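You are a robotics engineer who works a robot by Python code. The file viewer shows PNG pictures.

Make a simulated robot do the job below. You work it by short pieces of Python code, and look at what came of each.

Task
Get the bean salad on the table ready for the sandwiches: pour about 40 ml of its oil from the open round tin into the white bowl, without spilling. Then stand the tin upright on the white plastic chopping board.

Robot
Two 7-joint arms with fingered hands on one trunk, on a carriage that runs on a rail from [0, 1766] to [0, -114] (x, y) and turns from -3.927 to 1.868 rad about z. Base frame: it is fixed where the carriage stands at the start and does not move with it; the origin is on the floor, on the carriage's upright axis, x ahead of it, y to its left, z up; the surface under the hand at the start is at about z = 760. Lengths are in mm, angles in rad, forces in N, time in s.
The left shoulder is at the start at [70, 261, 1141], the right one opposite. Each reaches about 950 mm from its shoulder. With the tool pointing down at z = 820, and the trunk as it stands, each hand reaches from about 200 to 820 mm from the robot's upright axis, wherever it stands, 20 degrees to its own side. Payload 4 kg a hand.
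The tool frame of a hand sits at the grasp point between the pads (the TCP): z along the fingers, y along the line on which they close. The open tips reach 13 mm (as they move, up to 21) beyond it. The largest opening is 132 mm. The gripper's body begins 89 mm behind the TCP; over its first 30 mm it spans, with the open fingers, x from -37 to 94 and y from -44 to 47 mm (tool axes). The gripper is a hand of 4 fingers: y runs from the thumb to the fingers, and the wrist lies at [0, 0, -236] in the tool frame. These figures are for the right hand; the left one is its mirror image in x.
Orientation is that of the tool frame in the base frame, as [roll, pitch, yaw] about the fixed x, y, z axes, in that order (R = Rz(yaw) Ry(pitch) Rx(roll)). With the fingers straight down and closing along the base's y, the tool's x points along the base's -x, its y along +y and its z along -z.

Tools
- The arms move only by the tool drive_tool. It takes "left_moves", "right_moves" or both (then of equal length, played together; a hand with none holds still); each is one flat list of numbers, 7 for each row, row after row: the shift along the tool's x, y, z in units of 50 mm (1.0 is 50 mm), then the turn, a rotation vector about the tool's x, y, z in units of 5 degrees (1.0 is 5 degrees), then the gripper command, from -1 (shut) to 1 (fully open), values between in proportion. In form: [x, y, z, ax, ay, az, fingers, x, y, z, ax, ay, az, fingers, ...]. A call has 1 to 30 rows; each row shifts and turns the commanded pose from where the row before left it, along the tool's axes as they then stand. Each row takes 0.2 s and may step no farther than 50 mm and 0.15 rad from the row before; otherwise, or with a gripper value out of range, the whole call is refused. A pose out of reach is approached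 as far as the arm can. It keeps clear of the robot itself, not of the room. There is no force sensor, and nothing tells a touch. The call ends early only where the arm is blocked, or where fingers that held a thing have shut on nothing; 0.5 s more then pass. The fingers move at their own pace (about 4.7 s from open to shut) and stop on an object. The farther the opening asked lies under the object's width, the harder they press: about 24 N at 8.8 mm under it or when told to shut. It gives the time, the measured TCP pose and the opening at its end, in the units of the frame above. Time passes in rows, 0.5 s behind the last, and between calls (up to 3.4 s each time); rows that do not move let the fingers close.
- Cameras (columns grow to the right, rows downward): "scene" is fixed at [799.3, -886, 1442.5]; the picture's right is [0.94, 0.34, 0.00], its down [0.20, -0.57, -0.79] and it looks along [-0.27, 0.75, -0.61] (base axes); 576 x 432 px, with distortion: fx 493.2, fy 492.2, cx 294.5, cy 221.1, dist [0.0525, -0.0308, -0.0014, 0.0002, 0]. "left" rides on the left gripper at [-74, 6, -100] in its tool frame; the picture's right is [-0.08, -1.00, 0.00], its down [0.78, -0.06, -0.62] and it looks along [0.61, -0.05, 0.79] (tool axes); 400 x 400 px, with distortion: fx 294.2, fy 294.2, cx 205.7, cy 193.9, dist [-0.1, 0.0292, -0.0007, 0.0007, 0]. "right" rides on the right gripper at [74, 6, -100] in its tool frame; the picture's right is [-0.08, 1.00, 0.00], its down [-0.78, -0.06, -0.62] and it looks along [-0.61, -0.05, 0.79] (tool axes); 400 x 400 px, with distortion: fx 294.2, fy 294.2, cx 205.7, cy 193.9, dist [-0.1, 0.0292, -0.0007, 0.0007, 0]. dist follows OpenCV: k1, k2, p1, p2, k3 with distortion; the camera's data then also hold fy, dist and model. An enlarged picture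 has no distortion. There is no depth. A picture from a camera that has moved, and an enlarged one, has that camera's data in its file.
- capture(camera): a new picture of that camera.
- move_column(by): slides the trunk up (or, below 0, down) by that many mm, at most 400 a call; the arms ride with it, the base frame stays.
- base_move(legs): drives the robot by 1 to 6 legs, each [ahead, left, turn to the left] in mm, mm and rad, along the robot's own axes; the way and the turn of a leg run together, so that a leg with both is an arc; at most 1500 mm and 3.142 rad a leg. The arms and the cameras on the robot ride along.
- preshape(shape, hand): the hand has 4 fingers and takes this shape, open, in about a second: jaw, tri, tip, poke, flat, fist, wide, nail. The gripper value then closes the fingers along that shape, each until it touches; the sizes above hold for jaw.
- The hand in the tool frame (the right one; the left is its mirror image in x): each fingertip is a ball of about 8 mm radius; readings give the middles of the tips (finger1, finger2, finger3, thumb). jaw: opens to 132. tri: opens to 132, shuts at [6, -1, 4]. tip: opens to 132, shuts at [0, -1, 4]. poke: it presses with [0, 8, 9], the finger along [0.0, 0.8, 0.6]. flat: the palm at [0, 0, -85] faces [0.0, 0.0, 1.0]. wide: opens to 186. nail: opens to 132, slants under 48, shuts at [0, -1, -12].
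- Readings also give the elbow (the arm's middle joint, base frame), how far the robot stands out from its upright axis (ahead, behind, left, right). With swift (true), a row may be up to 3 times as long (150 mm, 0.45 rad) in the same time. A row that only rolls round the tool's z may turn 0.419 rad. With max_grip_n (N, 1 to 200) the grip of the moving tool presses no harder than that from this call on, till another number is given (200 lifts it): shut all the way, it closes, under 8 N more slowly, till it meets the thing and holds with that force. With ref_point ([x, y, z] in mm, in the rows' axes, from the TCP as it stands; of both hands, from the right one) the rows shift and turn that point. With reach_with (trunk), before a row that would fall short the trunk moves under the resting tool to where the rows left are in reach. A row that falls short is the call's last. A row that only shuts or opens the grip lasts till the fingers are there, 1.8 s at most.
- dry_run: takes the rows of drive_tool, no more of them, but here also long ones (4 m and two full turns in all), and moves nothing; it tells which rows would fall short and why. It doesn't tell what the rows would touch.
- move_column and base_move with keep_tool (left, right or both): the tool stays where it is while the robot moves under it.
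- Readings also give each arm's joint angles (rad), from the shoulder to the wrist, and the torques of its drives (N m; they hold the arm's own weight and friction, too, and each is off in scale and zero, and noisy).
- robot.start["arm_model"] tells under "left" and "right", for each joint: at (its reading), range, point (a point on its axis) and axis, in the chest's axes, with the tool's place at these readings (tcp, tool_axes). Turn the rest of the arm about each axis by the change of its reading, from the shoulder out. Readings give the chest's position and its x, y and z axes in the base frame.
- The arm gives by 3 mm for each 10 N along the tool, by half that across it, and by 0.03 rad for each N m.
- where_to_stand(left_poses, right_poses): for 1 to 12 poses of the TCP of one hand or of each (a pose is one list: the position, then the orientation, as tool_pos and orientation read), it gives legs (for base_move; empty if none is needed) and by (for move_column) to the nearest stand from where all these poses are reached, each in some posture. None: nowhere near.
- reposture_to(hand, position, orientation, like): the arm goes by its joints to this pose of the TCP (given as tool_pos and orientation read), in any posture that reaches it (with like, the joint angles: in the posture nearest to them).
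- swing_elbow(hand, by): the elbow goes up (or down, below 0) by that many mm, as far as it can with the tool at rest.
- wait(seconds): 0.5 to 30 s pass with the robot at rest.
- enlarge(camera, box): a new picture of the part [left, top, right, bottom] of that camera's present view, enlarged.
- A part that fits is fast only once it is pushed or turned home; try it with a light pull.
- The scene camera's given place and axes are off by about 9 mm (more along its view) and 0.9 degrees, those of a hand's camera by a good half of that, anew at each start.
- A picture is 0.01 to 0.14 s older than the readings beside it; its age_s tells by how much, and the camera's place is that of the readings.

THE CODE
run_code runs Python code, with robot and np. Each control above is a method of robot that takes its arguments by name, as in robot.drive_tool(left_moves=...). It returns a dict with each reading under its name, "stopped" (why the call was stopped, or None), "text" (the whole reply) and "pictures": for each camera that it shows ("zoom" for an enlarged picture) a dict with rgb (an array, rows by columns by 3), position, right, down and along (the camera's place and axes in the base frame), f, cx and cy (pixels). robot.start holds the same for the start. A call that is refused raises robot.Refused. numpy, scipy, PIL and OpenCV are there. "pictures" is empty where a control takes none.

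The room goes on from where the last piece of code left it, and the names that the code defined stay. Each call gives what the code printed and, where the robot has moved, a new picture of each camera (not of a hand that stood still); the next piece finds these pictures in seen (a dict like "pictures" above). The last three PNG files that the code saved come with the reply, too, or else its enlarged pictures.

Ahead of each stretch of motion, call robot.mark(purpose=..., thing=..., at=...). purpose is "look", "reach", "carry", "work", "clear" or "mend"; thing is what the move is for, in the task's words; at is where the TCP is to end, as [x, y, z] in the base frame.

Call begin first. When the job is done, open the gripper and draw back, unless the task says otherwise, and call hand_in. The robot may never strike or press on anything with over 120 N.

Request:
begin()

```text
The code runs in /workdir/runs/start0.
time: 0.0
left_tool_pos: [586.1, 57.2, 1100.7]
left_orientation: [-3.142, 0.0, -3.141]
left_finger_gap: 131.8
left_shape: jaw
left_fingertips: [[-22.9, 73.5, 5.0], [-0.8, 74.0, 4.7], [23.3, 73.6, 5.0], [0.1, -75.9, 4.2]]
left_joint angles: [1.791, 0.262, -1.36, 1.155, -1.477, 1.899, -0.639]
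left_joint torques: [20.99, -0.29, 7.28, -2.52, 1.49, 0.23, -0.32]
left_elbow: [430.1, 328.5, 1224.7]
right_tool_pos: [487.1, -460.0, 1155.9]
right_orientation: [3.141, 0.001, 3.14]
right_finger_gap: 131.7
right_shape: jaw
right_fingertips: [[22.7, 74.9, 5.1], [0.4, 74.1, 4.9], [-23.8, 74.2, 5.2], [0.1, -74.6, 3.7]]
right_joint angles: [-0.197, 2.431, 0.038, 1.52, -0.71, 1.436, 1.566]
right_joint torques: [11.91, 12.59, 5.63, -5.79, 0.88, -0.1, -0.02]
right_elbow: [156.5, -503.5, 1415.1]
trunk travel left (down, up): [-619.0, 321.0]
robot x, y, heading: [2.9, -2.2, -0.001]
stands out: [691.0, 219.0, 1976.0, 590.0]
chest position: [0.8, -0.2, 1141.4]
chest axes: [[1.0, 0.0, 0.0], [0.0, 1.0, 0.0], [0.0, 0.0, 1.0]]
at 0 s; pictures: scene, right, left
```

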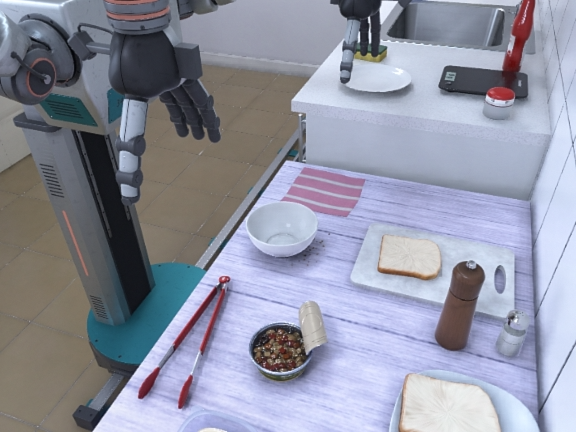

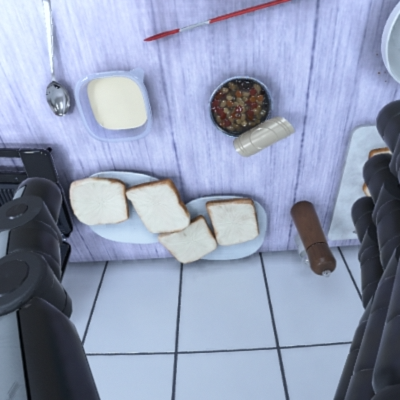

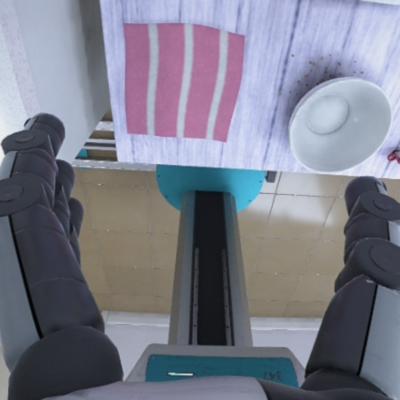

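```python
from PIL import Image
import cv2
print(robot.start.keys())
print(robot.start['arm_model'])
for k,v in robot.start['pictures'].items():
    print(k,{a:b for a,b in v.items() if a!='rgb'})
z1=robot.enlarge(camera='scene',box=[230,285,350,395])
print(z1['text']); print({a:b for a,b in z1['pictures']['zoom'].items() if a!='rgb'}, z1['pictures']['zoom']['rgb'].shape)
z2=robot.enlarge(camera='right',box=[195,60,305,170])
z3=robot.enlarge(camera='scene',box=[225,180,345,280])
```

```text
dict_keys(['stopped', 'text', 'time', 'left_tool_pos', 'left_orientation', 'left_finger_gap', 'left_shape', 'left_fingertips', 'left_joint angles', 'left_joint torques', 'left_elbow', 'right_tool_pos', 'right_orientation', 'right_finger_gap', 'right_shape', 'right_fingertips', 'right_joint angles', 'right_joint torques', 'right_elbow', 'trunk travel left (down, up)', 'robot x, y, heading', 'stands out', 'chest position', 'chest axes', 'pictures', 'arm_model'])
{'left': {'at': [1.79123, 0.2611, -1.35996, 1.15506, -1.47725, 1.89944, -0.63862], 'range': [[-1.15192, 2.96706], [-0.40143, 2.56563], [-2.56563, 2.56563], [0.03491, 2.51327], [-2.86234, 2.86234], [-2.00713, 2.00713], [-3.00197, 3.00197]], 'point': [[70.0, 187.9, 0.0], [70.0, 261.0, 0.0], [175.4, 289.9, 23.6], [427.5, 327.6, 86.9], [511.7, 266.6, 123.8], [586.4, 57.2, 196.2], [586.4, 57.2, 141.2]], 'axis': [[0.0, -1.0, 0.0], [-0.2187, 0.0, 0.9758], [-0.9427, -0.2581, -0.2113], [0.2666, -0.2022, -0.9424], [-0.5642, 0.76, -0.3226], [0.8029, 0.5961, 0.0], [0.0, -0.0001, 1.0]], 'slides': [False, False, False, False, False, False, False], 'tcp': [586.4, 57.2, -40.1], 'tool_axes': [[-1.0, 0.0001, 0.0], [0.0001, 1.0, 0.0001], [0.0, 0.0001, -1.0]]}, 'right': {'at': [-0.19757, 2.43072, 0.0377, 1.52053, -0.71087, 1.43588, 1.56608], 'range':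 [[-1.15192, 2.96706], [-0.40143, 2.56563], [-2.56563, 2.56563], [0.03491, 2.51327], [-2.86234, 2.86234], [-2.00713, 2.00713], [-3.00197, 3.00197]], 'point': [[70.0, -188.0, 0.0], [70.0, -261.1, 0.0], [86.6, -334.0, 83.1], [156.3, -503.3, 271.5], [264.1, -524.2, 280.8], [487.1, -460.4, 250.6], [487.1, -460.4, 195.6]], 'axis': [[0.0, -1.0, 0.0], [-0.9805, 0.0, 0.1963], [0.1487, -0.6525, 0.743], [0.0911, 0.7572, 0.6468], [0.9909, -0.0043, -0.1345], [0.0044, 1.0, 0.0003], [0.0001, 0.0003, -1.0]], 'slides': [False, False, False, False, False, False, False], 'tcp': [487.1, -460.3, 14.2], 'tool_axes': [[-1.0, -0.0003, -0.0001], [-0.0003, 1.0, 0.0003], [0.0001, 0.0003, -1.0]]}}
scene {'position': array([ 799.3, -886. , 1442.5]), 'right': array([0.9421, 0.3353, 0.    ]), 'down': array([ 0.2037, -0.5723, -0.7943]), 'along': array([-0.2663,  0.7483, -0.6075]), 'f': 493.2, 'cx': 294.5, 'cy': 221.1, 'fy': 492.2, 'dist': array([ 0.0525, -0.0308, -0.0014,  0.0002,  0.    ]), 'model': 'radial', 'age_s': 0.084}
right {'position': array([ 412.8, -453.9, 1252.8]), 'right': array([7.72e-02, 9.97e-01, 3.00e-04]), 'down': array([ 0.7854, -0.061 ,  0.6159]), 'along': array([ 0.6141, -0.0474, -0.7878]), 'f': 294.2, 'cx': 205.7, 'cy': 193.9, 'fy': 294.2, 'dist': array([-0.1   ,  0.0292, -0.0007,  0.0007,  0.    ]), 'model': 'radial', 'age_s': 0.056}
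left {'position': array([ 660.6,   60.3, 1201.6]), 'right': array([ 7.890e-02, -9.969e-01, -3.000e-04]), 'down': array([-0.7843, -0.0621,  0.6173]), 'along': array([-0.6153, -0.0485, -0.7867]), 'f': 294.2, 'cx': 205.7, 'cy': 193.9, 'fy': 294.2, 'dist': array([-0.1   ,  0.0292, -0.0007,  0.0007,  0.    ]), 'model': 'radial', 'age_s': 0.036}
3.97 times; it has an f, cx and cy of its own
{'position': array([ 799.3, -886. , 1442.5]), 'right': array([0.9421, 0.3353, 0.    ]), 'down': array([ 0.2037, -0.5723, -0.7943]), 'along': array([-0.2663,  0.7483, -0.6075]), 'f': 1960.2, 'cx': 305.7, 'cy': -254.2, 'age_s': 0.084} (435, 576, 3)
at 0 s; pictures: 002_zoom.png, 003_zoom.png, 004_zoom.png
```

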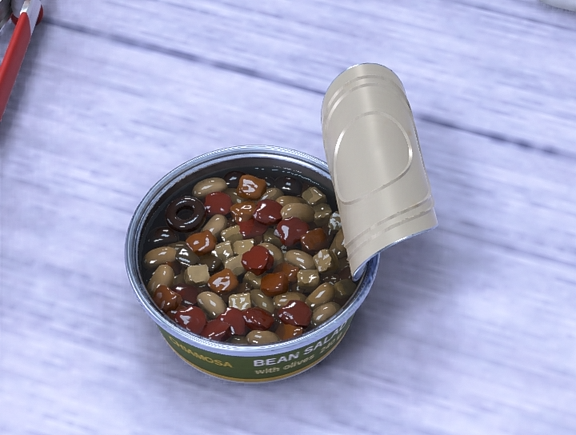

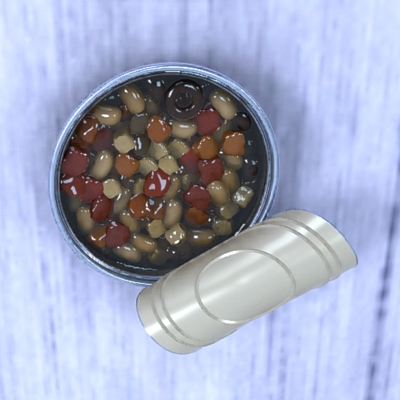

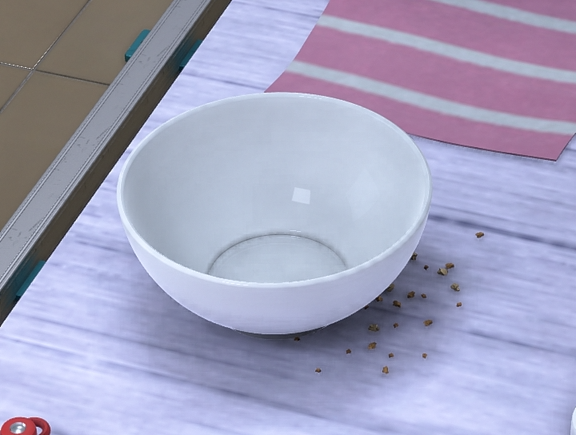

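```python
z4=robot.enlarge(camera='scene',box=[340,205,540,355])
z5=robot.enlarge(camera='left',box=[280,65,400,185])
z6=robot.enlarge(camera='scene',box=[240,295,335,385])
for i,z in enumerate([z1,z2,z3,z4,z5,z6]):
    p=z['pictures']['zoom']; print(i+1,p['f'],p['cx'],p['cy'],p['rgb'].shape)
import os; print(os.listdir('.'))
```

```text
1 1960.2 305.7 -254.2 (435, 576, 3)
2 1032.6 39.7 483.9 (400, 400, 3)
3 2144.0 329.1 178.6 (435, 576, 3)
4 1432.0 -130.3 46.7 (435, 576, 3)
5 901.5 -229.1 422.1 (400, 400, 3)
6 2395.8 321.9 -359.5 (435, 576, 3)
['now.json', '.link', '.new', '.mark', '.shown', 'printed.txt', 'pics']
at 0 s; pictures: 005_zoom.png, 006_zoom.png, 007_zoom.png
```

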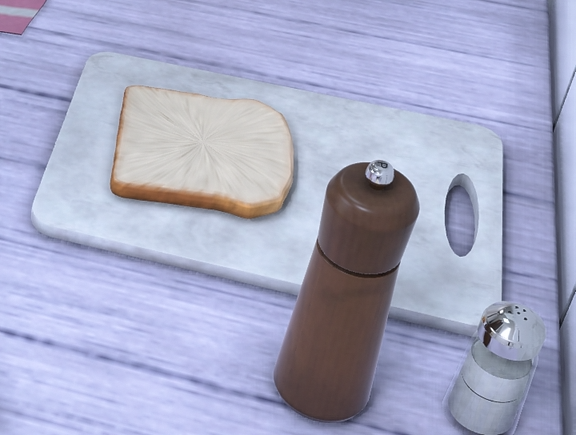

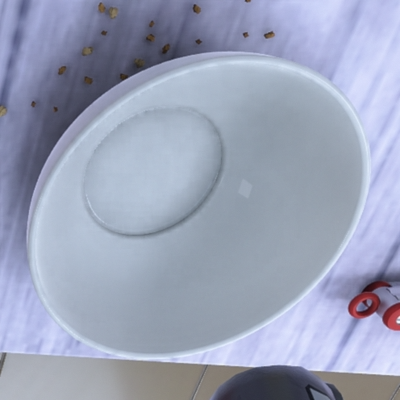

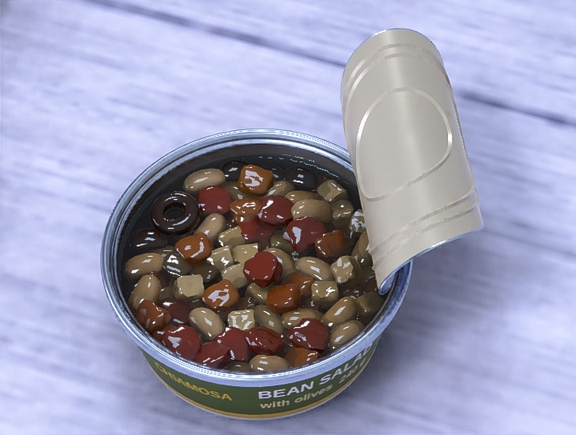

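```python
from scipy.optimize import least_squares
from scipy.spatial.transform import Rotation as Rot
def ray(p,u,v):
    f=p['f']; fy=p.get('fy',f)
    if 'dist' in p and p['dist'] is not None:
        K=np.array([[f,0,p['cx']],[0,fy,p['cy']],[0,0,1.]])
        x,y=cv2.undistortPoints(np.array([[[u,v]]],float),K,np.array(p['dist']))[0,0]
    else:
        x,y=(u-p['cx'])/f,(v-p['cy'])/fy
    d=np.array(p['along'])+x*np.array(p['right'])+y*np.array(p['down'])
    return np.array(p['position']),d/np.linalg.norm(d)
def onz(p,u,v,z):
    o,d=ray(p,u,v); return o+d*(z-o[2])/d[2]
def proj(p,X):
    X=np.atleast_2d(np.array(X,float))-np.array(p['position'])
    c=np.stack([X@np.array(p['right']),X@np.array(p['down']),X@np.array(p['along'])],1)
    f=p['f']; fy=p.get('fy',f)
    K=np.array([[f,0,p['cx']],[0,fy,p['cy']],[0,0,1.]])
    d=np.array(p['dist']) if p.get('dist') is not None else np.zeros(5)
    return cv2.projectPoints(c,np.zeros(3),np.zeros(3),K,d)[0][:,0]
def tri(*obs):
    A=np.zeros((3,3));b=np.zeros(3);R=[]
    for p,u,v in obs:
        o,d=ray(p,u,v);M=np.eye(3)-np.outer(d,d);A+=M;b+=M@o;R.append((o,M))
    X=np.linalg.solve(A,b);return X,[np.linalg.norm(M@(X-o)) for o,M in R]
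def circ(P):
    P=np.array(P)[:,:2];A=np.c_[2*P,np.ones(len(P))];s=np.linalg.lstsq(A,(P**2).sum(1),rcond=None)[0]
    r=np.sqrt(s[2]+s[0]**2+s[1]**2);return s[:2],r,np.std(np.linalg.norm(P-s[:2],axis=1))
Z=[None]+[z['pictures']['zoom'] for z in [z1,z2,z3,z4,z5,z6]]
S0=robot.start['pictures']
t6=[(101,260),(108,222),(135,180),(180,147),(230,131),(270,129),(310,135),(345,149),(411,265),(403,305),(380,340),(340,369),(300,382),(255,387),(210,379),(165,357),(125,320),(107,290)]
t2=[(49,185),(53,150),(75,108),(110,80),(150,65),(180,62),(220,71),(255,98),(276,135),(280,170),(273,205),(135,286),(100,272),(70,243),(55,215)]
np.set_printoptions(precision=1,suppress=True)
for z in [780,790,800,810,820]:
    print(z,circ([onz(Z[6],u,v,z) for u,v in t6]),circ([onz(Z[2],u,v,z) for u,v in t2]))
b3=[(117,190),(128,157),(160,126),(210,102),(280,92),(340,100),(390,122),(422,155),(432,190),(420,230),(385,260),(330,282),(270,288),(210,280),(160,258),(128,227)]
b5=[(26,250),(40,195),(75,143),(130,92),(190,61),(250,53),(310,70),(355,110),(371,165),(360,225),(325,280),(270,325),(210,350),(150,361),(95,348),(45,305)]
for z in [800,810,820,830,840]:
    print(z,circ([onz(Z[3],u,v,z) for u,v in b3]),circ([onz(Z[5],u,v,z) for u,v in b5]))
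# table features
print('crumb',tri((Z[3],480,235),(Z[5],1,110)))
print('cloth corner',tri((S0['scene'],347.5,217),(S0['left'],244.5,35)),tri((S0['scene'],365,180),(S0['left'],124,23)))
print('tong tip',tri((S0['scene'],180,408),(S0['right'],144,40)))
print('mill top',tri((Z[4],380,168),(S0['right'],326,274)))
print('board corner',tri((Z[4],33,220),(S0['right'],354,129)))
```

```text
780 (array([ 603.8, -400.1]), np.float64(53.759383032655016), np.float64(0.7595821096140694)) (array([ 605.1, -409.7]), np.float64(54.54568589672158), np.float64(0.39149011714948934))
790 (array([ 606.7, -407.4]), np.float64(52.94792064725869), np.float64(0.7481167192802434)) (array([ 601.1, -410.6]), np.float64(53.392012337142745), np.float64(0.38320986932483186))
800 (array([ 609.7, -414.7]), np.float64(52.1364582618596), np.float64(0.7366513289464359)) (array([ 597. , -411.5]), np.float64(52.23833877756639), np.float64(0.3749296215002042))
810 (array([ 612.6, -422.1]), np.float64(51.32499587645563), np.float64(0.7251859386126517)) (array([ 592.9, -412.5]), np.float64(51.084665217989276), np.float64(0.3666493736755365))
820 (array([ 615.6, -429.4]), np.float64(50.51353349105634), np.float64(0.7137205482788402)) (array([ 588.9, -413.4]), np.float64(49.93099165840842), np.float64(0.3583691258508983))
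800 (array([ 494.5, -108. ]), np.float64(77.98713311190976), np.float64(0.655723845884757)) (array([ 483.6, -159.3]), np.float64(79.03308072731448), np.float64(0.8744258867346578))
810 (array([ 499.3, -120.1]), np.float64(76.7733255926629), np.float64(0.6455180272723356)) (array([ 488. , -153.8]), np.float64(77.06512552992159), np.float64(0.8526523337780179))
820 (array([ 504. , -132.2]), np.float64(75.55951807341688), np.float64(0.635312208659772)) (array([ 492.4, -148.3]), np.float64(75.09717033252946), np.float64(0.830878780821378))
830 (array([ 508.8, -144.3]), np.float64(74.34571055416811), np.float64(0.625106390047163)) (array([ 496.8, -142.9]), np.float64(73.12921513513626), np.float64(0.8091052278647354))
840 (array([ 513.5, -156.5]), np.float64(73.13190303491827), np.float64(0.6149005714344594)) (array([ 501.2, -137.4]), np.float64(71.16125993774138), np.float64(0.7873316749080909))
crumb (array([555. , -59.5, 766.7]), [np.float64(33.39961119901225), np.float64(33.39961119901237)])
cloth corner (array([603.4,   3.6, 765.7]), [np.float64(7.8123379248341935), np.float64(7.812337924834367)]) (array([606.6, 164.2, 769.2]), [np.float64(7.371058964069348), np.float64(7.371058964069631)])
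tong tip (array([ 492.4, -550.3,  767. ]), [np.float64(5.36787096462273), np.float64(5.367870964622618)])
mill top (array([ 864.2, -269.3,  932.9]), [np.float64(1.3614884626324064), np.float64(1.361488462632224)])
board corner (array([ 668.1, -194.2,  760.1]), [np.float64(3.036966721660527), np.float64(3.036966721660317)])
at 0 s; pictures: none, as the robot has not moved
```

```python
z7=robot.enlarge(camera='scene',box=[70,10,270,210])
z8=robot.enlarge(camera='right',box=[270,100,400,290])
z9=robot.enlarge(camera='scene',box=[300,0,440,100])
Z+= [z['pictures']['zoom'] for z in [z7,z8,z9]]
def pose(r,h='right'):
    return np.array(r[h+'_tool_pos']),Rot.from_euler('xyz',r[h+'_orientation']).as_matrix()
for h,zz in (('right',7),('left',9)):
    p,R=pose(robot.start,h)
    tips=p+np.array(robot.start[h+'_fingertips'])@R.T
    print(h,tips,proj(Z[zz],tips))
```

```text
right [[ 464.5 -385.1 1150.8]
 [ 486.8 -385.9 1151. ]
 [ 511.  -385.8 1150.8]
 [ 486.9 -534.6 1152.2]] [[309.8 251.2]
 [342.5 257.2]
 [379.6 264. ]
 [193.2 388.3]]
left [[ 609.   130.7 1095.7]
 [ 586.9  131.2 1096. ]
 [ 562.8  130.8 1095.7]
 [ 586.   -18.7 1096.5]] [[300.6 222. ]
 [257.6 216.1]
 [210.7 211.6]
 [178.  321.1]]
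at 0 s; pictures: 008_zoom.png, 009_zoom.png, 010_zoom.png
```

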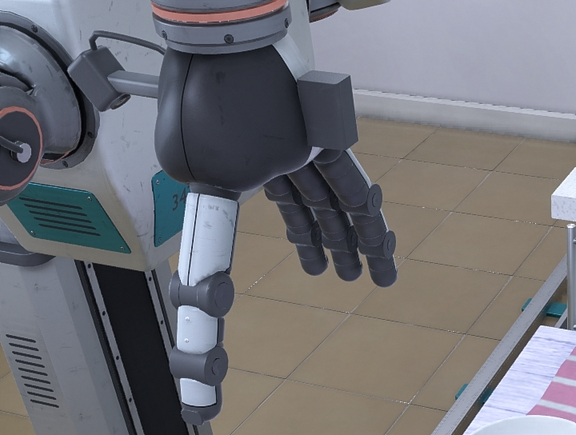

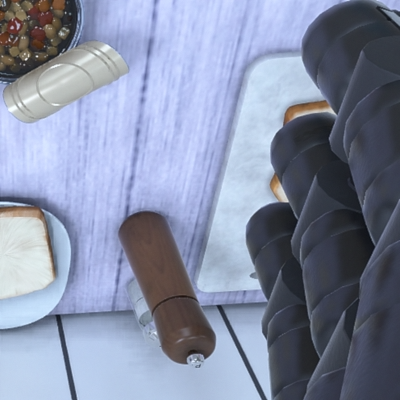

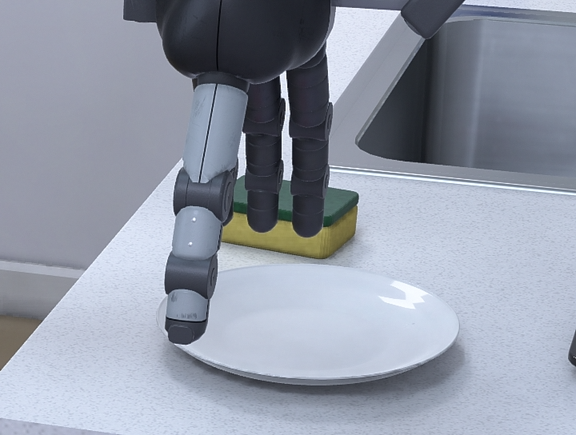

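```python
def adj(p,c):
    q=dict(p); R=Rot.from_rotvec(c[3:]).as_matrix()
    q['position']=np.array(p['position'])+c[:3]
    for k in('right','down','along'): q[k]=R@np.array(p[k])
    return q
pR,RR=pose(robot.start,'right');pL,RL=pose(robot.start,'left')
nomR=np.array([[23,74,5],[0,74,5],[-23,74,5],[0,-76,4.]]);nomL=nomR*[-1,1,1]
tR=pR+nomR@RR.T;tL=pL+nomL@RL.T
def res(x):
    cs,cr,cl=x[:6],x[6:12],x[12:18];tin=x[18:22];bw=x[22:26];zt=x[26]
    r=[cs[:3]/7,cs[3:]/0.011,cr[:3]/3.5,cr[3:]/0.006,cl[:3]/3.5,cl[3:]/0.006,[(zt-760)/4]]
    r.append(((proj(adj(Z[7],cs),tR)-[(313,262),(348,268),(385,274),(199,406)])/3).ravel())
    r.append(((proj(adj(Z[9],cs),tL[[0,1,3]])-[(307,221),(263,217),(183,327)])/3).ravel())
    for p,c,pts,o in((Z[6],cs,t6,tin),(Z[2],cr,t2,tin),(Z[3],cs,b3,bw),(Z[5],cl,b5,bw)):
        q=adj(p,c);P=np.array([onz(q,u,v,o[2]) for u,v in pts])
        r.append((np.linalg.norm(P[:,:2]-o[:2],axis=1)-o[3])/1.2)
    for a,b,zz,s in [((adj(S0['scene'],cs),347.5,217),(adj(S0['left'],cl),244.5,35),1,1.5),((adj(S0['scene'],cs),365,180),(adj(S0['left'],cl),124,23),1,1.5),
                   ((adj(S0['scene'],cs),180,408),(adj(S0['right'],cr),144,40),5,2.5),((adj(Z[4],cs),380,171),(adj(Z[8],cr),196,360),None,1)]:
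        X,e=tri(a,b);r.append([e[0]/s])
        if zz is not None:r.append([(X[2]-zt-zz)/4])
    return np.concatenate(r)
x0=np.r_[np.zeros(18),597,-412,802,52,496,-143,826,75,760]
sol=least_squares(res,x0,x_scale=np.r_[([1]*3+[.002]*3)*3,[1]*9])
x=sol.x;cs,cr,cl=x[:6],x[6:12],x[12:18]
for c in(cs,cr,cl):print(c[:3],np.degrees(c[3:]))
print(x[18:],sol.cost)
q4=adj(Z[4],cs);q6=adj(Z[6],cs);q2=adj(Z[2],cr);q8=adj(Z[8],cr)
print('board',[onz(q4,u,v,770) for u,v in[(92,50),(27,225),(502,130),(500,332)]])
print('board R',[onz(q8,u,v,770) for u,v in[(250,57),(196,292)]])
print('hole',[onz(q4,u,v,770) for u,v in[(463,173),(445,212),(460,256),(478,215)]])
print('bread',[onz(q4,u,v,782) for u,v in[(126,86),(111,181),(250,100),(283,120),(293,150),(291,180),(277,200),(250,205)]])
print('bread bottom',[onz(q4,u,v,770) for u,v in[(112,195),(250,219),(282,208)]])
print('mill base',onz(q4,322,385,760),'top',tri((q4,380,171),(q8,196,360)))
print('salt',onz(q4,483,410,760))
print('wall',onz(q4,555,200,760),onz(q8,100,313,760))
print('lid',tri((q6,482,226),(q2,180,353)),tri((q6,385,29),(q2,320,214)),tri((q6,380,292),(q2,140,290)))
```

```text
[-2.9  4.7 10.5] [-0.6  0.1  0. ]
[ 0.9  2.5 -0.9] [ 0.2 -0.   0. ]
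[6.6 2.  4.1] [-0.  -0.3 -0.1]
[ 601.4 -406.6  790.6   53.2  503.4 -143.   829.5   74.   762.3] 17.155411430734755
board [array([663.2,  -5.8, 770. ]), array([ 663.9, -206.1,  770. ]), array([961.6,  -0.3, 770. ]), array([ 962. , -199.4,  770. ])]
board R [array([ 654.8, -202.4,  770. ]), array([ 955.6, -195.1,  770. ])]
hole [array([936.5, -56.9, 770. ]), array([ 926.2, -101.1,  770. ]), array([ 936.9, -140.4,  770. ]), array([947.1, -96.8, 770. ])]
bread [array([698.5, -55. , 782. ]), array([ 709.4, -158.5,  782. ]), array([786.5, -41.2, 782. ]), array([811.7, -55.8, 782. ]), array([822.1, -85.9, 782. ]), array([ 824.4, -117.2,  782. ]), array([ 817.8, -140. ,  782. ]), array([ 801.5, -150.8,  782. ])]
bread bottom [array([ 711.4, -159. ,  770. ]), array([ 803.4, -151.2,  770. ]), array([ 822.3, -133.5,  770. ])]
mill base [ 863.9 -268.6  760. ] top (array([ 861.8, -265.5,  932.1]), [np.float64(0.0015562928171773888), np.float64(0.0015562928171040965)])
salt [ 955.5 -255.9  760. ]
wall [999.  -52.5 760. ] [ 996. -303.  760.]
lid (array([ 674.9, -400.7,  824.8]), [np.float64(2.5428782692460143), np.float64(2.5428782692460223)]) (array([ 614.8, -334.8,  823.2]), [np.float64(8.695326488824715), np.float64(8.695326488824751)]) (array([ 648.5, -419.5,  804.9]), [np.float64(0.1907794507596775), np.float64(0.1907794507596827)])
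at 0 s; pictures: none, as the robot has not moved
```

```python
z10=robot.enlarge(camera='scene',box=[243,315,323,385]);Z.append(z10['pictures']['zoom'])
z11=robot.enlarge(camera='right',box=[205,72,275,142]);Z.append(z11['pictures']['zoom'])
def up(p,s=2): return cv2.resize(p['rgb'],None,fx=s,fy=s,interpolation=cv2.INTER_CUBIC)
Image.fromarray(up(Z[10])).save('a.png');Image.fromarray(up(Z[11],2.5)).save('b.png')
print(Z[10]['f'],Z[11]['f'])
```

```text
3083.8 1624.1
at 0 s; pictures: a.png, b.png
```

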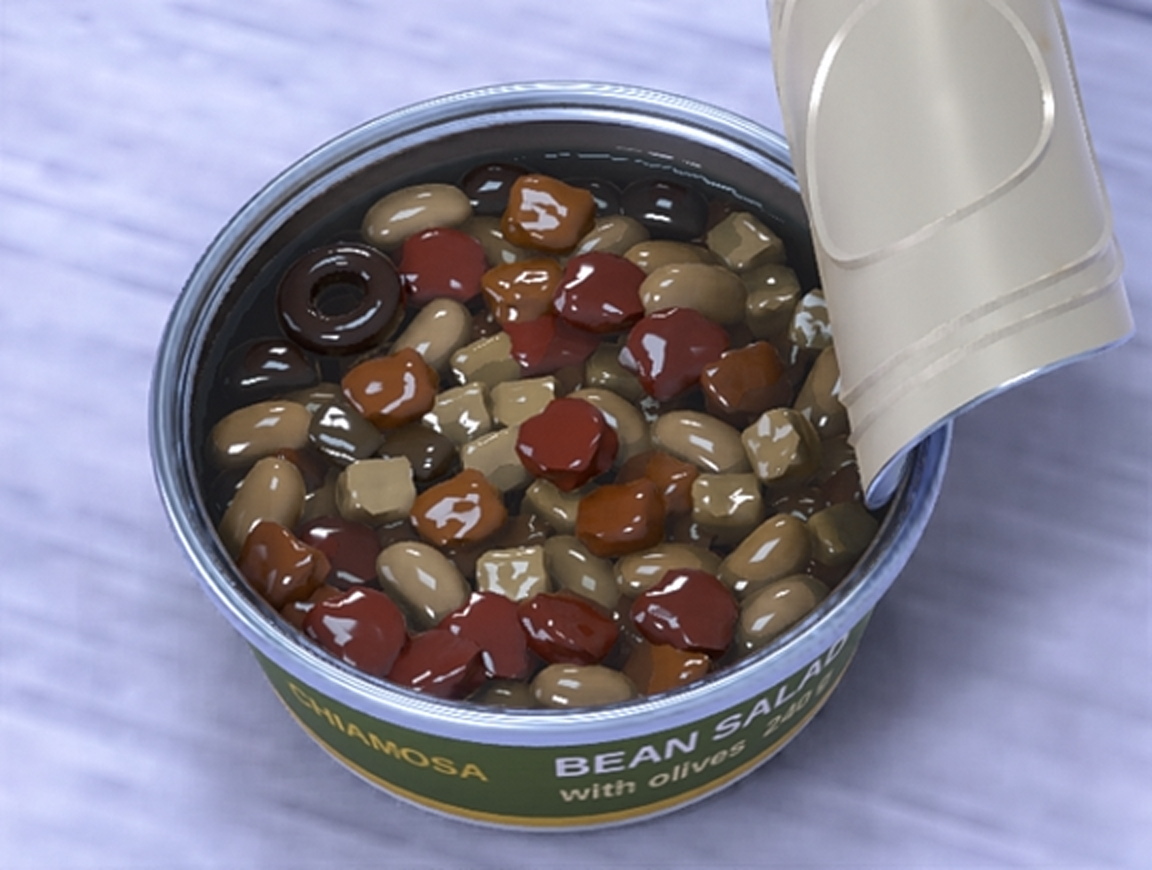

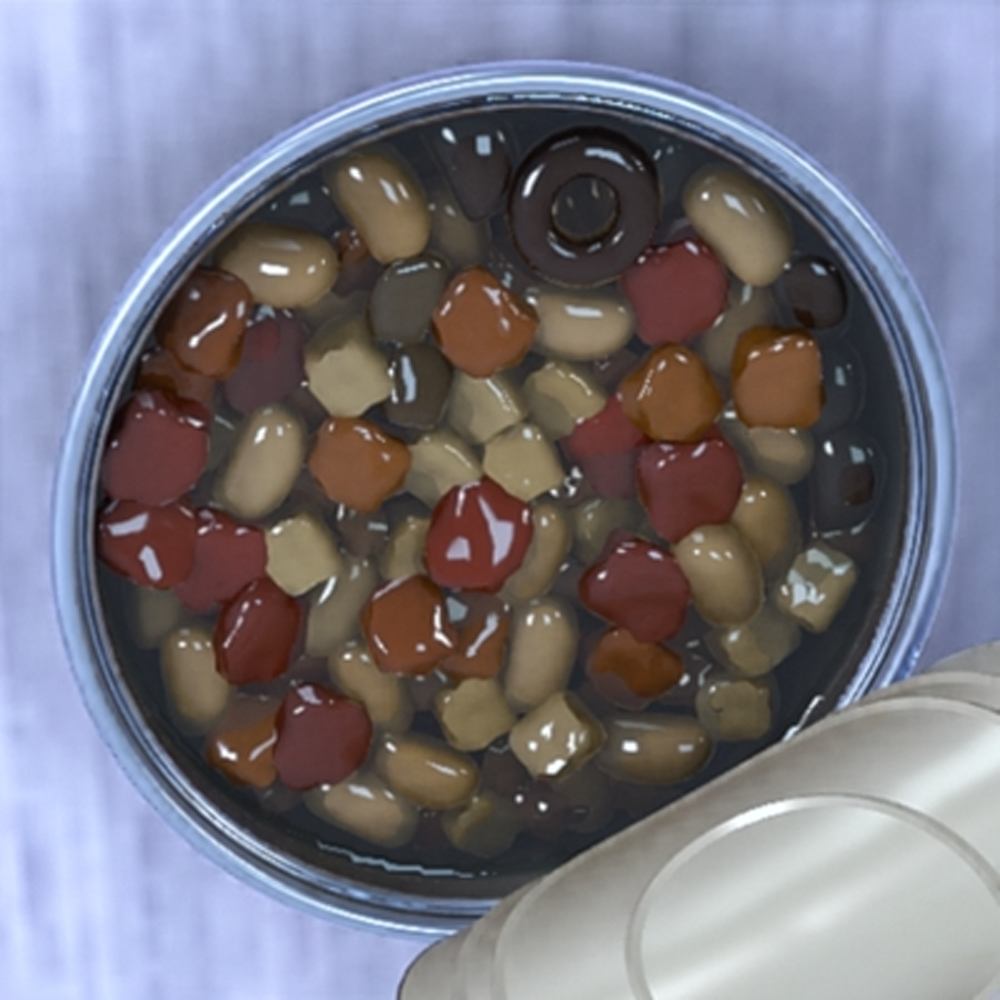

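```python
q10=adj(Z[10],cs)
rim=[(149,400),(170,300),(230,210),(330,138),(450,92),(560,80),(680,95),(780,135),(952,430),(940,510),(890,590),(800,675),(680,730),(540,748),(400,725),(280,665),(190,560),(158,480)]
bot=[(300,725),(360,778),(450,817),(560,832),(670,815),(760,770),(830,700)]
oil=[(555,157),(620,162),(680,178),(740,202),(800,237)]
for z in (795,800,805): print(z,circ([onz(q10,u/2,v/2,z) for u,v in rim]))
for z in (755,760,765,770): print(z,circ([onz(q10,u/2,v/2,z) for u,v in bot]))
c,_,_=circ([onz(q10,u/2,v/2,800) for u,v in rim])
for z in (750,755,760,765,770,775): print(z,np.array([np.linalg.norm(onz(q10,u/2,v/2,z)[:2]-c) for u,v in bot]))
for z in (780,784,788,792): print('oil',z,np.array([np.linalg.norm(onz(q10,u/2,v/2,z)[:2]-c) for u,v in oil]))
# finger joints in the tool frame
q7=adj(Z[7],cs)
def onplane(p,u,v,P0,n):
    o,d=ray(p,u,v);return o+d*((P0-o)@n)/(d@n)
for nm,u,v,xx in [('f3 j1',375,199,-33),('f3 j2',389,243,-32),('f3 tip',385,274,-23),('f3 base',338,160,-23),('th j1',218,295,-12),('th j2',213,366,-11),('th tip',199,406,0),('th base',214,195,0)]:
    print(nm,(onplane(q7,u,v,pR+RR[:,0]*xx,RR[:,0])-pR)@RR)
```

```text
795 (array([ 602.1, -410.1]), np.float64(53.11807575376347), np.float64(0.43684341578008895))
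800 (array([ 603.5, -413.7]), np.float64(52.714456194979356), np.float64(0.4335240457872043))
805 (array([ 605. , -417.2]), np.float64(52.3108366361896), np.float64(0.43020467579433064))
755 (array([ 600.6, -405.9]), np.float64(42.932920905215525), np.float64(0.1154048444107343))
760 (array([ 602. , -409.3]), np.float64(42.62538799869464), np.float64(0.11457818769885114))
765 (array([ 603.4, -412.7]), np.float64(42.31785509218454), np.float64(0.113751530986945))
770 (array([ 604.8, -416.1]), np.float64(42.010322185678866), np.float64(0.11292487427506538))
750 [37.4 34.7 32.1 31.2 32.3 34.6 37.8]
755 [38.5 36.8 35.1 34.6 35.4 36.8 38.9]
760 [40.  39.1 38.1 38.  38.5 39.3 40.3]
765 [41.6 41.6 41.2 41.3 41.7 41.8 41.9]
770 [43.5 44.2 44.4 44.7 44.9 44.5 43.8]
775 [45.6 46.9 47.5 48.1 48.1 47.3 45.8]
oil 780 [56.1 55.7 54.7 53.9 53.1]
oil 784 [52.8 52.4 51.6 51.  50.6]
oil 788 [49.4 49.2 48.5 48.1 48.1]
oil 792 [46.1 45.9 45.4 45.3 45.7]
f3 j1 [-33.   57.3 -50.2]
f3 j2 [-32.   68.7 -18.7]
f3 tip [-23.   75.8   6. ]
f3 base [-23.   41.9 -76.8]
th j1 [-12.  -59.2 -49.8]
th j2 [-11.  -72.7 -18.9]
th tip [  0.  -76.3   4.3]
th base [  0.  -31.8 -85.7]
at 0 s; pictures: none, as the robot has not moved
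```

```python
c2,r2,_=circ([onz(q2,u,v,797) for u,v in t2]);print(c2,r2)
L=np.array([onz(q2,u,v,z) for u,v,z in[(137,300,815),(180,353,825),(357,263,825),(300,210,815),(247,285,828),(215,248,815)]])
print(L); d=L[2]-L[1]; az=np.degrees(np.arctan2(d[1],d[0]))-90; print('lid az',az)
a=np.radians(az);print((L[:,:2]-c2)@np.array([[np.cos(a),-np.sin(a)],[np.sin(a),np.cos(a)]]))
BOXS=[240,195,326,265];BOXL=[292,76,362,146]
e1=robot.enlarge(camera='scene',box=BOXS)['pictures']['zoom']
e2=robot.enlarge(camera='left',box=BOXL)['pictures']['zoom']
Image.fromarray(up(e1)).save('a.png');Image.fromarray(up(e2,2.5)).save('b.png')
```

```text
[ 598.8 -407.2] 52.49760488170271
[[ 648.1 -421.9  815. ]
 [ 672.6 -402.6  825. ]
 [ 632.  -323.4  825. ]
 [ 609.1 -348.7  815. ]
 [ 637.5 -372.9  828. ]
 [ 624.5 -385.9  815. ]]
lid az 27.18803827068669
[[ 37.2 -35.6]
 [ 67.8 -29.6]
 [ 67.8  59.3]
 [ 36.   47.3]
 [ 50.1  12.8]
 [ 32.6   7.2]]
at 0 s; pictures: a.png, b.png
```

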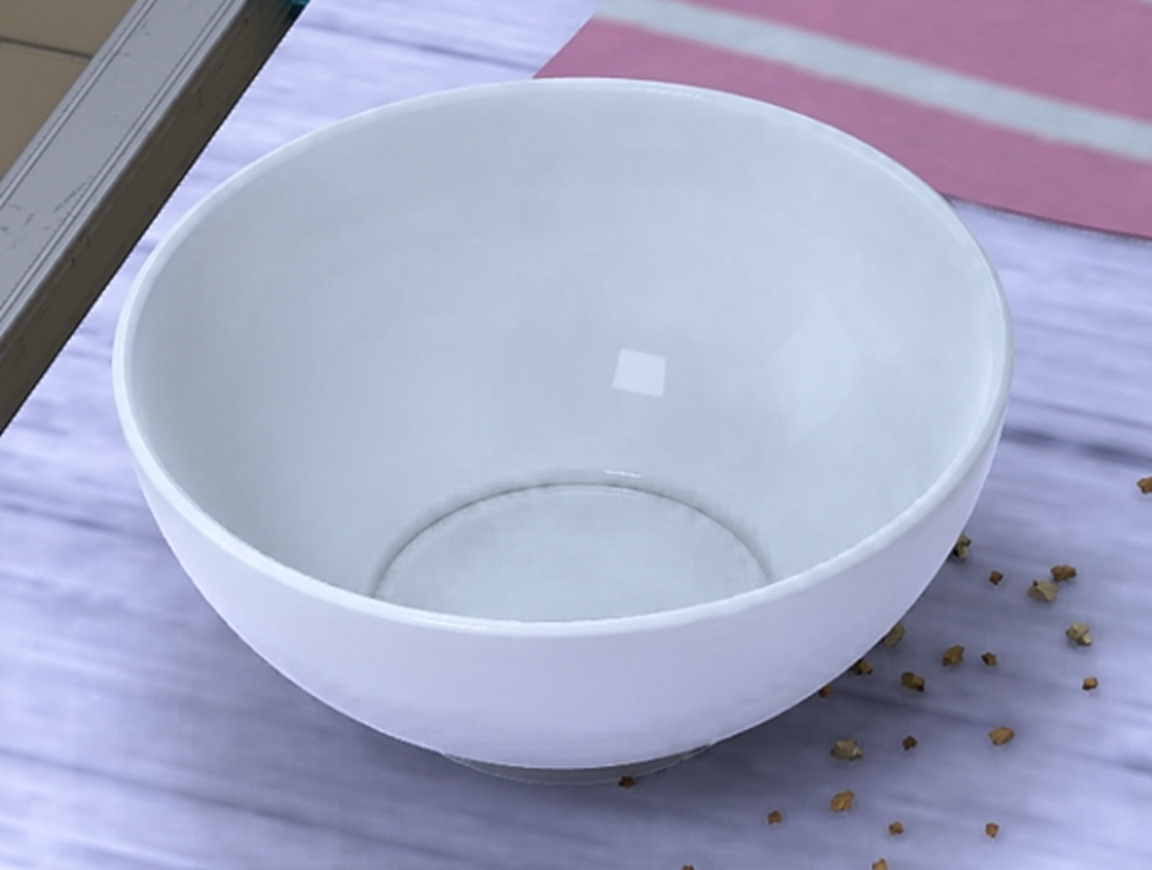

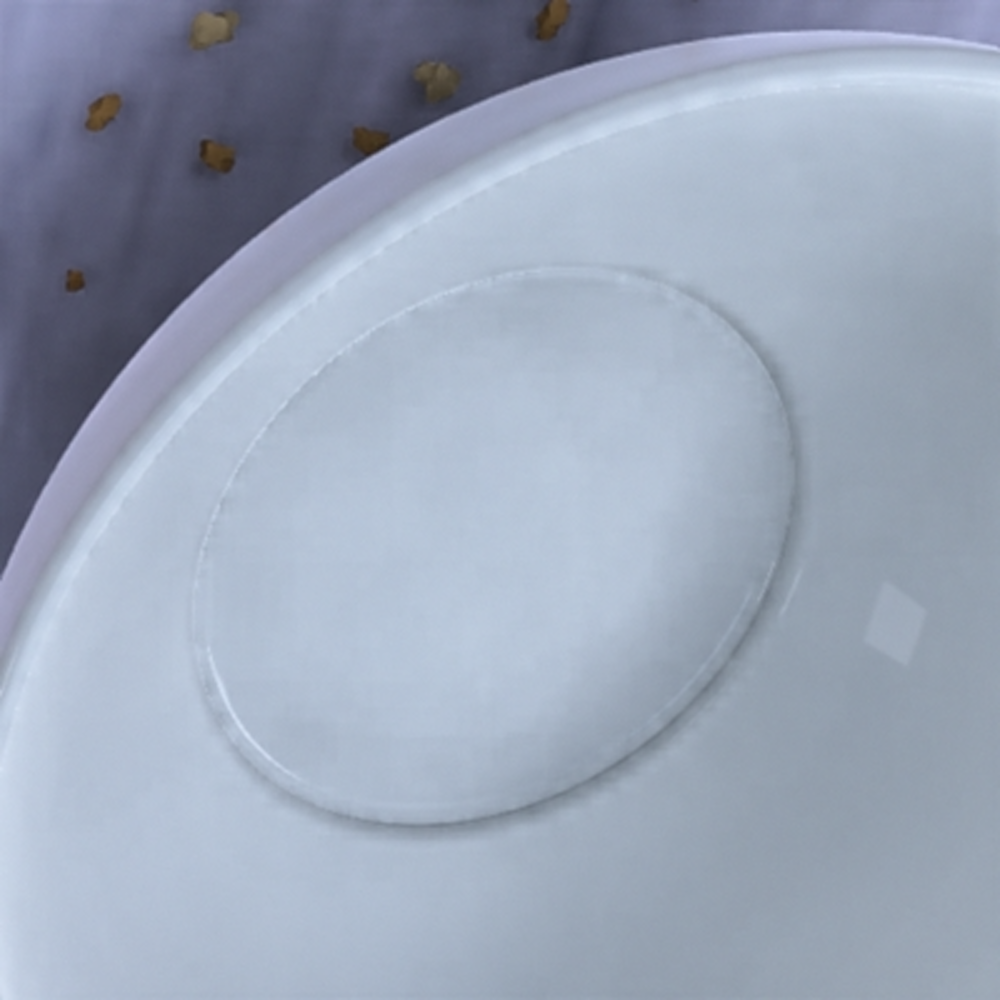

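```python
qe1=adj(e1,cs);qe2=adj(e2,cl);q5=adj(Z[5],cl)
brim=[(113,370),(135,280),(210,195),(330,123),(460,87),(580,77),(720,90),(850,137),(950,205),(1005,290),(1012,370),(985,460),(900,545),(770,605),(560,637),(380,618),(230,552),(140,460)]
ringS=[(375,595),(410,543),(480,500),(575,483),(670,497),(735,535),(770,580)]
foot=[(445,757),(500,777),(580,786),(650,776),(710,748)]
ringL=[(195,620),(230,480),(320,370),(450,290),(580,265),(700,300),(775,385),(795,480),(760,600),(670,720),(550,797),(430,825),(310,800),(225,730)]
for z in(825,830):print('rim',z,circ([onz(qe1,u/2,v/2,z) for u,v in brim]),circ([onz(q5,u,v,z) for u,v in b5]))
for z in(760,765,770,775):print('ring',z,circ([onz(qe1,u/2,v/2,z) for u,v in ringS]),circ([onz(qe2,u/2.5,v/2.5,z) for u,v in ringL]),circ([onz(qe1,u/2,v/2,z) for u,v in foot]))
R0=np.diag([-1.,1,-1])
def Rt(yaw,tilt=0):  # tilt>0 lowers the tool's +x side
    return Rot.from_euler('z',yaw,degrees=True).as_matrix()@Rot.from_euler('y',-tilt,degrees=True).as_matrix()@R0
print(Rt(0,20))
def P6(p,R):return [float(v) for v in p]+[float(v) for v in Rot.from_matrix(R).as_euler('xyz')]
def rows(p,R,way):
    out=[]
    for p2,R2,g in way:
        out+=list(R.T@(np.array(p2,float)-p)/50)+list(np.degrees(Rot.from_matrix(R.T@R2).as_rotvec())/5)+[g]
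        p,R=np.array(p2,float),R2
    return [float(v) for v in out]
way=[((599,-408,900),Rt(40),1),((599,-408,782),Rt(40),1),((599,-408,870),Rt(40),1),((545,-108,865),Rt(40),1),((548,-105,865),Rt(40,20),1),((545,-108,885),Rt(40,45),1),((545,-108,865),Rt(40),1),((880,-103,830),Rt(30),1),((880,-103,792),Rt(30),1)]
print(robot.dry_run(right_moves=rows(pR,RR,way))['text'])
print(robot.where_to_stand(right_poses=[P6(p,R) for p,R,g in way])['text'])
print(robot.where_to_stand(right_poses=[P6(p,R) for p,R,g in way[-3:]])['text'])
print(robot.where_to_stand(right_poses=[P6((882,-103,z),Rt(10,20)) for z in (795,860)])['text'])
```

```text
rim 825 (array([ 501.4, -137.6]), np.float64(75.08805225993066), np.float64(0.3979584668623)) (array([ 501.4, -145.4]), np.float64(74.71528847360432), np.float64(0.8282941320257444))
rim 830 (array([ 503.7, -143.5]), np.float64(74.49023798925265), np.float64(0.3947901165927252)) (array([ 503.6, -142.7]), np.float64(73.73409065428416), np.float64(0.8174165671698208))
ring 760 (array([ 499. , -130.9]), np.float64(34.92256117727099), np.float64(0.18171157499220209)) (array([ 499.2, -148. ]), np.float64(34.53117632689334), np.float64(0.19877425873594287)) (array([ 503. , -141.4]), np.float64(33.896486169646856), np.float64(0.1407279418864794))
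ring 765 (array([ 501.1, -136.4]), np.float64(34.67060249141885), np.float64(0.18040056548779976)) (array([ 501.1, -145.6]), np.float64(34.14382544384698), np.float64(0.1965445233826072)) (array([ 505.1, -146.7]), np.float64(33.651930391928964), np.float64(0.1397126203837849))
ring 770 (array([ 503.2, -141.8]), np.float64(34.41864380558207), np.float64(0.1790895559833734)) (array([ 503. , -143.3]), np.float64(33.75647456079278), np.float64(0.1943147880292937)) (array([ 507.2, -152. ]), np.float64(33.40737461422515), np.float64(0.13869729888104512))
ring 775 (array([ 505.4, -147.2]), np.float64(34.16668511975519), np.float64(0.1777785464788937)) (array([ 504.8, -140.9]), np.float64(33.36912367774726), np.float64(0.19208505267596632)) (array([ 509.3, -157.4]), np.float64(33.1628188364988), np.float64(0.1376819773783959))
[[-0.9  0.   0.3]
 [ 0.   1.   0. ]
 [-0.3  0.  -0.9]]
right hand would fall short: row 4, 5, 7, 8, 9 (row 4: joint 1, 2 at its end (1 is at the shoulder); short by 106.0 mm and 0.0 rad; no clear posture reaches the last pose from here; with reach_with the robot looks for a place from which the rows are in reach)
right fingertips at the last pose, as now bent (base frame): [[822.0, -50.0, 786.0], [842.0, -39.0, 786.0], [862.0, -27.0, 786.0], [917.0, -168.0, 787.0]]
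legs: [[0.0, 0.0, 1.047]]
by: 0.0
legs: [[0.0, 0.0, 1.047]]
by: -100.0
legs: [[0.0, 0.0, 1.047]]
by: 0.0
at 0 s; pictures: scene
```

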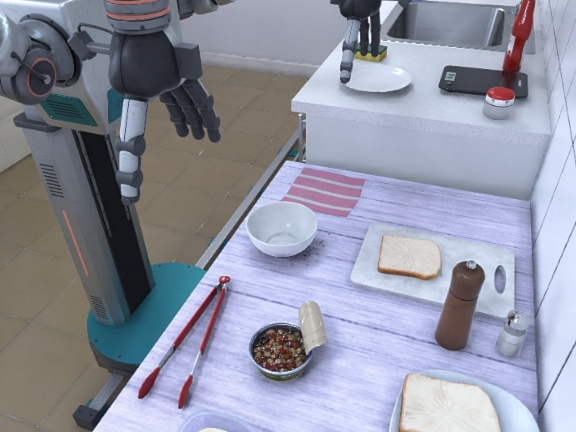

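```python
print(robot.where_to_stand(left_poses=[P6(p,R) for p,R,g in way])['text'])
print(robot.where_to_stand(left_poses=[P6(p,R) for p,R,g in way[:5]+way[-2:]])['text'])
AM=robot.start['arm_model']
def fk(h,q):
    m=AM[h];R=np.eye(3);t=np.zeros(3);pts=[]
    for i in range(7):
        a=np.array(m['axis'][i]);a=a/np.linalg.norm(a);p=np.array(m['point'][i])
        pts.append(R@p+t)
        Ri=Rot.from_rotvec(a*(q[i]-m['at'][i])).as_matrix()
        t=t+R@(p-Ri@p);R=R@Ri
    return R@np.array(m['tcp'])+t,R@np.array(m['tool_axes']).T,pts
def ik(h,p,R,q0,st):
    y,hd,zc=st;B=Rot.from_euler('z',hd,degrees=True).as_matrix();o=np.array([0,y,zc])
    pc=B.T@(np.array(p)-o);Rc=B.T@R;rg=np.array(AM[h]['range'])
    def f(q):
        a,b,_=fk(h,q);return np.r_[a-pc,300*Rot.from_matrix(b.T@Rc).as_rotvec(),2*(q-q0)]
    s=least_squares(f,np.clip(q0,rg[:,0]+1e-3,rg[:,1]-1e-3),bounds=(rg[:,0],rg[:,1]))
    return s.x,np.linalg.norm(s.fun[:6]),B@fk(h,s.x)[2][3]+o
np.set_printoptions(precision=2,suppress=True,linewidth=160)
for st in[(0,-45,1141),(0,-55,1141),(-100,-50,1141),(-100,-60,1141)]:
    print(st);q=np.array(AM['left']['at'])
    for p,R,g in way:
        q,e,el=ik('left',p,R,q,st);print('  ',p,q,round(e,1),el.round())
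print(proj(S0['scene'],[[0,-660,0],[0,-660,1150],[-300,-400,0],[-300,-400,1400]]))
print(onz(S0['left'],300,315,0),onz(S0['left'],120,311,0),onz(S0['scene'],0,170,0),onz(S0['scene'],0,431,0),onz(S0['scene'],292,100,900))
```

```text
legs: [[0.0, -75.1, 0.0], [0.0, 0.0, -1.047]]
by: 0.0
legs: [[0.0, -75.1, 0.0], [0.0, 0.0, -1.047]]
by: 0.0
(0, -45, 1141)
   (599, -408, 900) [ 1.53  0.25 -1.47  0.76 -1.66  1.6   0.41] 0.0 [ 539.  -81. 1129.]
   (599, -408, 782) [ 1.37  0.21 -1.51  0.67 -1.71  1.43  0.37] 0.0 [ 525.  -88. 1069.]
   (599, -408, 870) [ 1.49  0.25 -1.48  0.75 -1.68  1.56  0.41] 0.0 [ 537.  -82. 1113.]
   (545, -108, 865) [ 1.42  1.09 -1.5   1.94 -1.66  1.54  0.75] 0.0 [ 597.  220. 1114.]
   (548, -105, 865) [ 1.5   0.91 -1.6   1.97 -1.84  1.8   0.96] 0.0 [ 607.  151. 1122.]
   (545, -108, 885) [ 1.68  0.61 -1.92  1.92 -1.86  2.01  1.19] 0.0 [ 595.   41. 1167.]
   (545, -108, 865) [ 1.6   1.09 -1.73  1.94 -1.6   1.45  0.76] 0.0 [ 599.  217. 1143.]
   (880, -103, 830) [ 1.46  0.7  -1.65  0.38 -1.46  1.44 -0.58] 0.2 [ 601.   74. 1106.]
   (880, -103, 792) [ 1.4   0.66 -1.64  0.29 -1.45  1.39 -0.63] 0.0 [ 596.   60. 1084.]
(0, -55, 1141)
   (599, -408, 900) [ 1.5   0.57 -1.45  1.05 -1.66  1.62  0.56] 0.0 [ 587.  -76. 1123.]
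   (599, -408, 782) [ 1.34  0.54 -1.48  0.98 -1.72  1.44  0.53] 0.0 [ 577.  -80. 1067.]
   (599, -408, 870) [ 1.46  0.57 -1.46  1.05 -1.68  1.57  0.56] 0.0 [ 586.  -76. 1109.]
   (545, -108, 865) [ 1.39  1.38 -1.49  2.08 -1.65  1.5   0.78] 0.0 [ 606.  218. 1126.]
   (548, -105, 865) [ 1.45  1.18 -1.56  2.12 -1.84  1.81  1.01] 0.0 [ 624.  144. 1121.]
   (545, -108, 885) [ 1.73  0.84 -2.    2.07 -1.83  2.01  1.29] 0.0 [ 619.   20. 1171.]
   (545, -108, 865) [ 1.74  1.37 -1.88  2.08 -1.61  1.43  0.79] 0.0 [ 607.  215. 1149.]
   (880, -103, 830) [ 1.52  1.07 -1.8   0.71 -1.38  1.38 -0.46] 0.1 [ 627.  105. 1124.]
   (880, -103, 792) [ 1.44  1.05 -1.8   0.67 -1.34  1.31 -0.49] 0.0 [ 626.   97. 1107.]
(-100, -50, 1141)
   (599, -408, 900) [ 1.48  0.71 -1.44  1.34 -1.65  1.63  0.62] 0.0 [ 607.  -76. 1119.]
   (599, -408, 782) [ 1.32  0.68 -1.49  1.28 -1.74  1.44  0.6 ] 0.0 [ 599.  -79. 1067.]
   (599, -408, 870) [ 1.44  0.71 -1.45  1.33 -1.67  1.58  0.62] 0.0 [ 606.  -76. 1106.]
   (545, -108, 865) [ 1.38  1.55 -1.5   2.17 -1.64  1.47  0.63] 0.0 [ 556.  222. 1136.]
   (548, -105, 865) [ 1.42  1.34 -1.54  2.26 -1.88  1.78  0.91] 0.0 [ 590.  156. 1125.]
   (545, -108, 885) [ 1.77  0.96 -2.06  2.27 -1.91  2.01  1.28] 0.0 [ 617.   21. 1173.]
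   (545, -108, 865) [ 1.84  1.54 -1.97  2.17 -1.64  1.46  0.63] 0.0 [ 556.  222. 1140.]
   (880, -103, 830) [ 1.57  1.14 -1.88  0.79 -1.35  1.35 -0.55] 0.1 [ 612.   83. 1132.]
   (880, -103, 792) [ 1.48  1.11 -1.88  0.75 -1.31  1.28 -0.57] 0.0 [ 613.   75. 1115.]
(-100, -60, 1141)
   (599, -408, 900) [ 1.48  1.   -1.45  1.53 -1.62  1.61  0.7 ] 0.0 [ 632.  -78. 1125.]
   (599, -408, 782) [ 1.31  0.97 -1.51  1.47 -1.7   1.39  0.68] 0.0 [ 626.  -83. 1081.]
   (599, -408, 870) [ 1.44  1.   -1.47  1.52 -1.64  1.56  0.69] 0.0 [ 631.  -77. 1114.]
   (545, -108, 865) [ 1.4   1.87 -1.57  2.26 -1.64  1.41  0.58] 0.0 [ 539.  220. 1155.]
   (548, -105, 865) [ 1.4   1.65 -1.55  2.38 -1.89  1.73  0.9 ] 0.0 [ 586.  156. 1142.]
   (545, -108, 885) [ 1.92  1.2  -2.26  2.4  -1.92  2.01  1.35] 0.0 [ 632.    7. 1176.]
   (545, -108, 865) [ 2.05  1.93 -2.06  2.27 -1.72  1.65  0.55] 0.0 [ 529.  223. 1081.]
   (880, -103, 830) [ 1.77  1.44 -2.1   0.94 -1.35  1.32 -0.53] 0.1 [ 617.   85. 1141.]
   (880, -103, 792) [ 1.67  1.41 -2.13  0.91 -1.26  1.22 -0.56] 0.0 [ 620.   75. 1133.]
[[  23.83  561.15]
 [-308.27  166.93]
 [   8.92  431.01]
 [-320.57 -109.85]]
[-1444.89  -860.38     0.  ] [-1495.21   563.96     0.  ] [-1505.42   782.81     0.  ] [-325.5  -408.84    0.  ] [377.53 279.3  900.  ]
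at 0 s; pictures: scene
```

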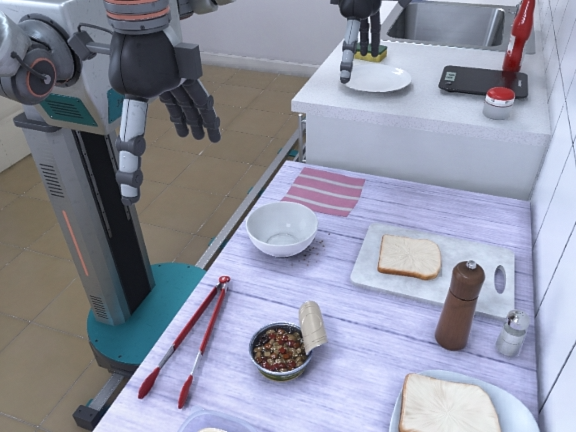

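```python
robot.mark(purpose='reach',thing='open round tin',at=[599,-408,780])
r=robot.base_move(legs=[[0,0,-0.96]])
print(r['text'])
p,R=pose(r,'left')
way=[((599,-408,900),Rt(40),1),((599,-408,780),Rt(40),1),((599,-408,870),Rt(40),1),((560,-122,865),Rt(20),1),((563,-121,860),Rt(20,20),1),((560,-122,885),Rt(20,50),1),((560,-122,865),Rt(20),1),((880,-103,830),Rt(20),1),((880,-103,790),Rt(20),1)]
print(robot.dry_run(left_moves=rows(p,R,way))['text'])
```

```text
time: 3.0
left_tool_pos: [381.5, -449.0, 1102.1]
left_orientation: [-3.141, 0.001, 2.177]
left_finger_gap: 131.8
left_shape: jaw
left_fingertips: [[-22.9, 73.5, 5.0], [-0.8, 74.0, 4.7], [23.3, 73.6, 5.0], [0.1, -75.9, 4.2]]
left_joint angles: [1.791, 0.262, -1.36, 1.155, -1.477, 1.899, -0.639]
left_joint torques: [20.12, 0.46, 8.21, -2.1, 1.6, 0.08, -0.25]
left_elbow: [511.7, -164.1, 1227.7]
right_tool_pos: [-101.7, -662.9, 1156.5]
right_orientation: [-3.141, 0.001, 2.177]
right_finger_gap: 131.7
right_shape: jaw
right_fingertips: [[22.7, 74.9, 5.1], [0.4, 74.1, 4.9], [-23.8, 74.2, 5.2], [0.1, -74.6, 3.7]]
right_joint angles: [-0.197, 2.431, 0.038, 1.52, -0.71, 1.436, 1.566]
right_joint torques: [11.42, 13.04, 5.82, -6.14, 0.86, -0.04, -0.06]
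right_elbow: [-325.1, -416.7, 1413.8]
trunk travel left (down, up): [-619.0, 321.0]
robot x, y, heading: [-2.9, -0.1, -0.967]
stands out: [692.0, 1694.0, 1224.0, 589.0]
chest position: [1.5, 0.2, 1141.3]
chest axes: [[0.5687, -0.8226, -0.0002], [0.8226, 0.5687, -0.0005], [0.0005, 0.0001, 1.0]]
every row is in reach
left fingertips at the last pose, as now bent (base frame): [[876.0, -27.0, 785.0], [855.0, -34.0, 785.0], [833.0, -42.0, 785.0], [906.0, -175.0, 786.0]]
at 3 s; pictures: scene, right, left
```

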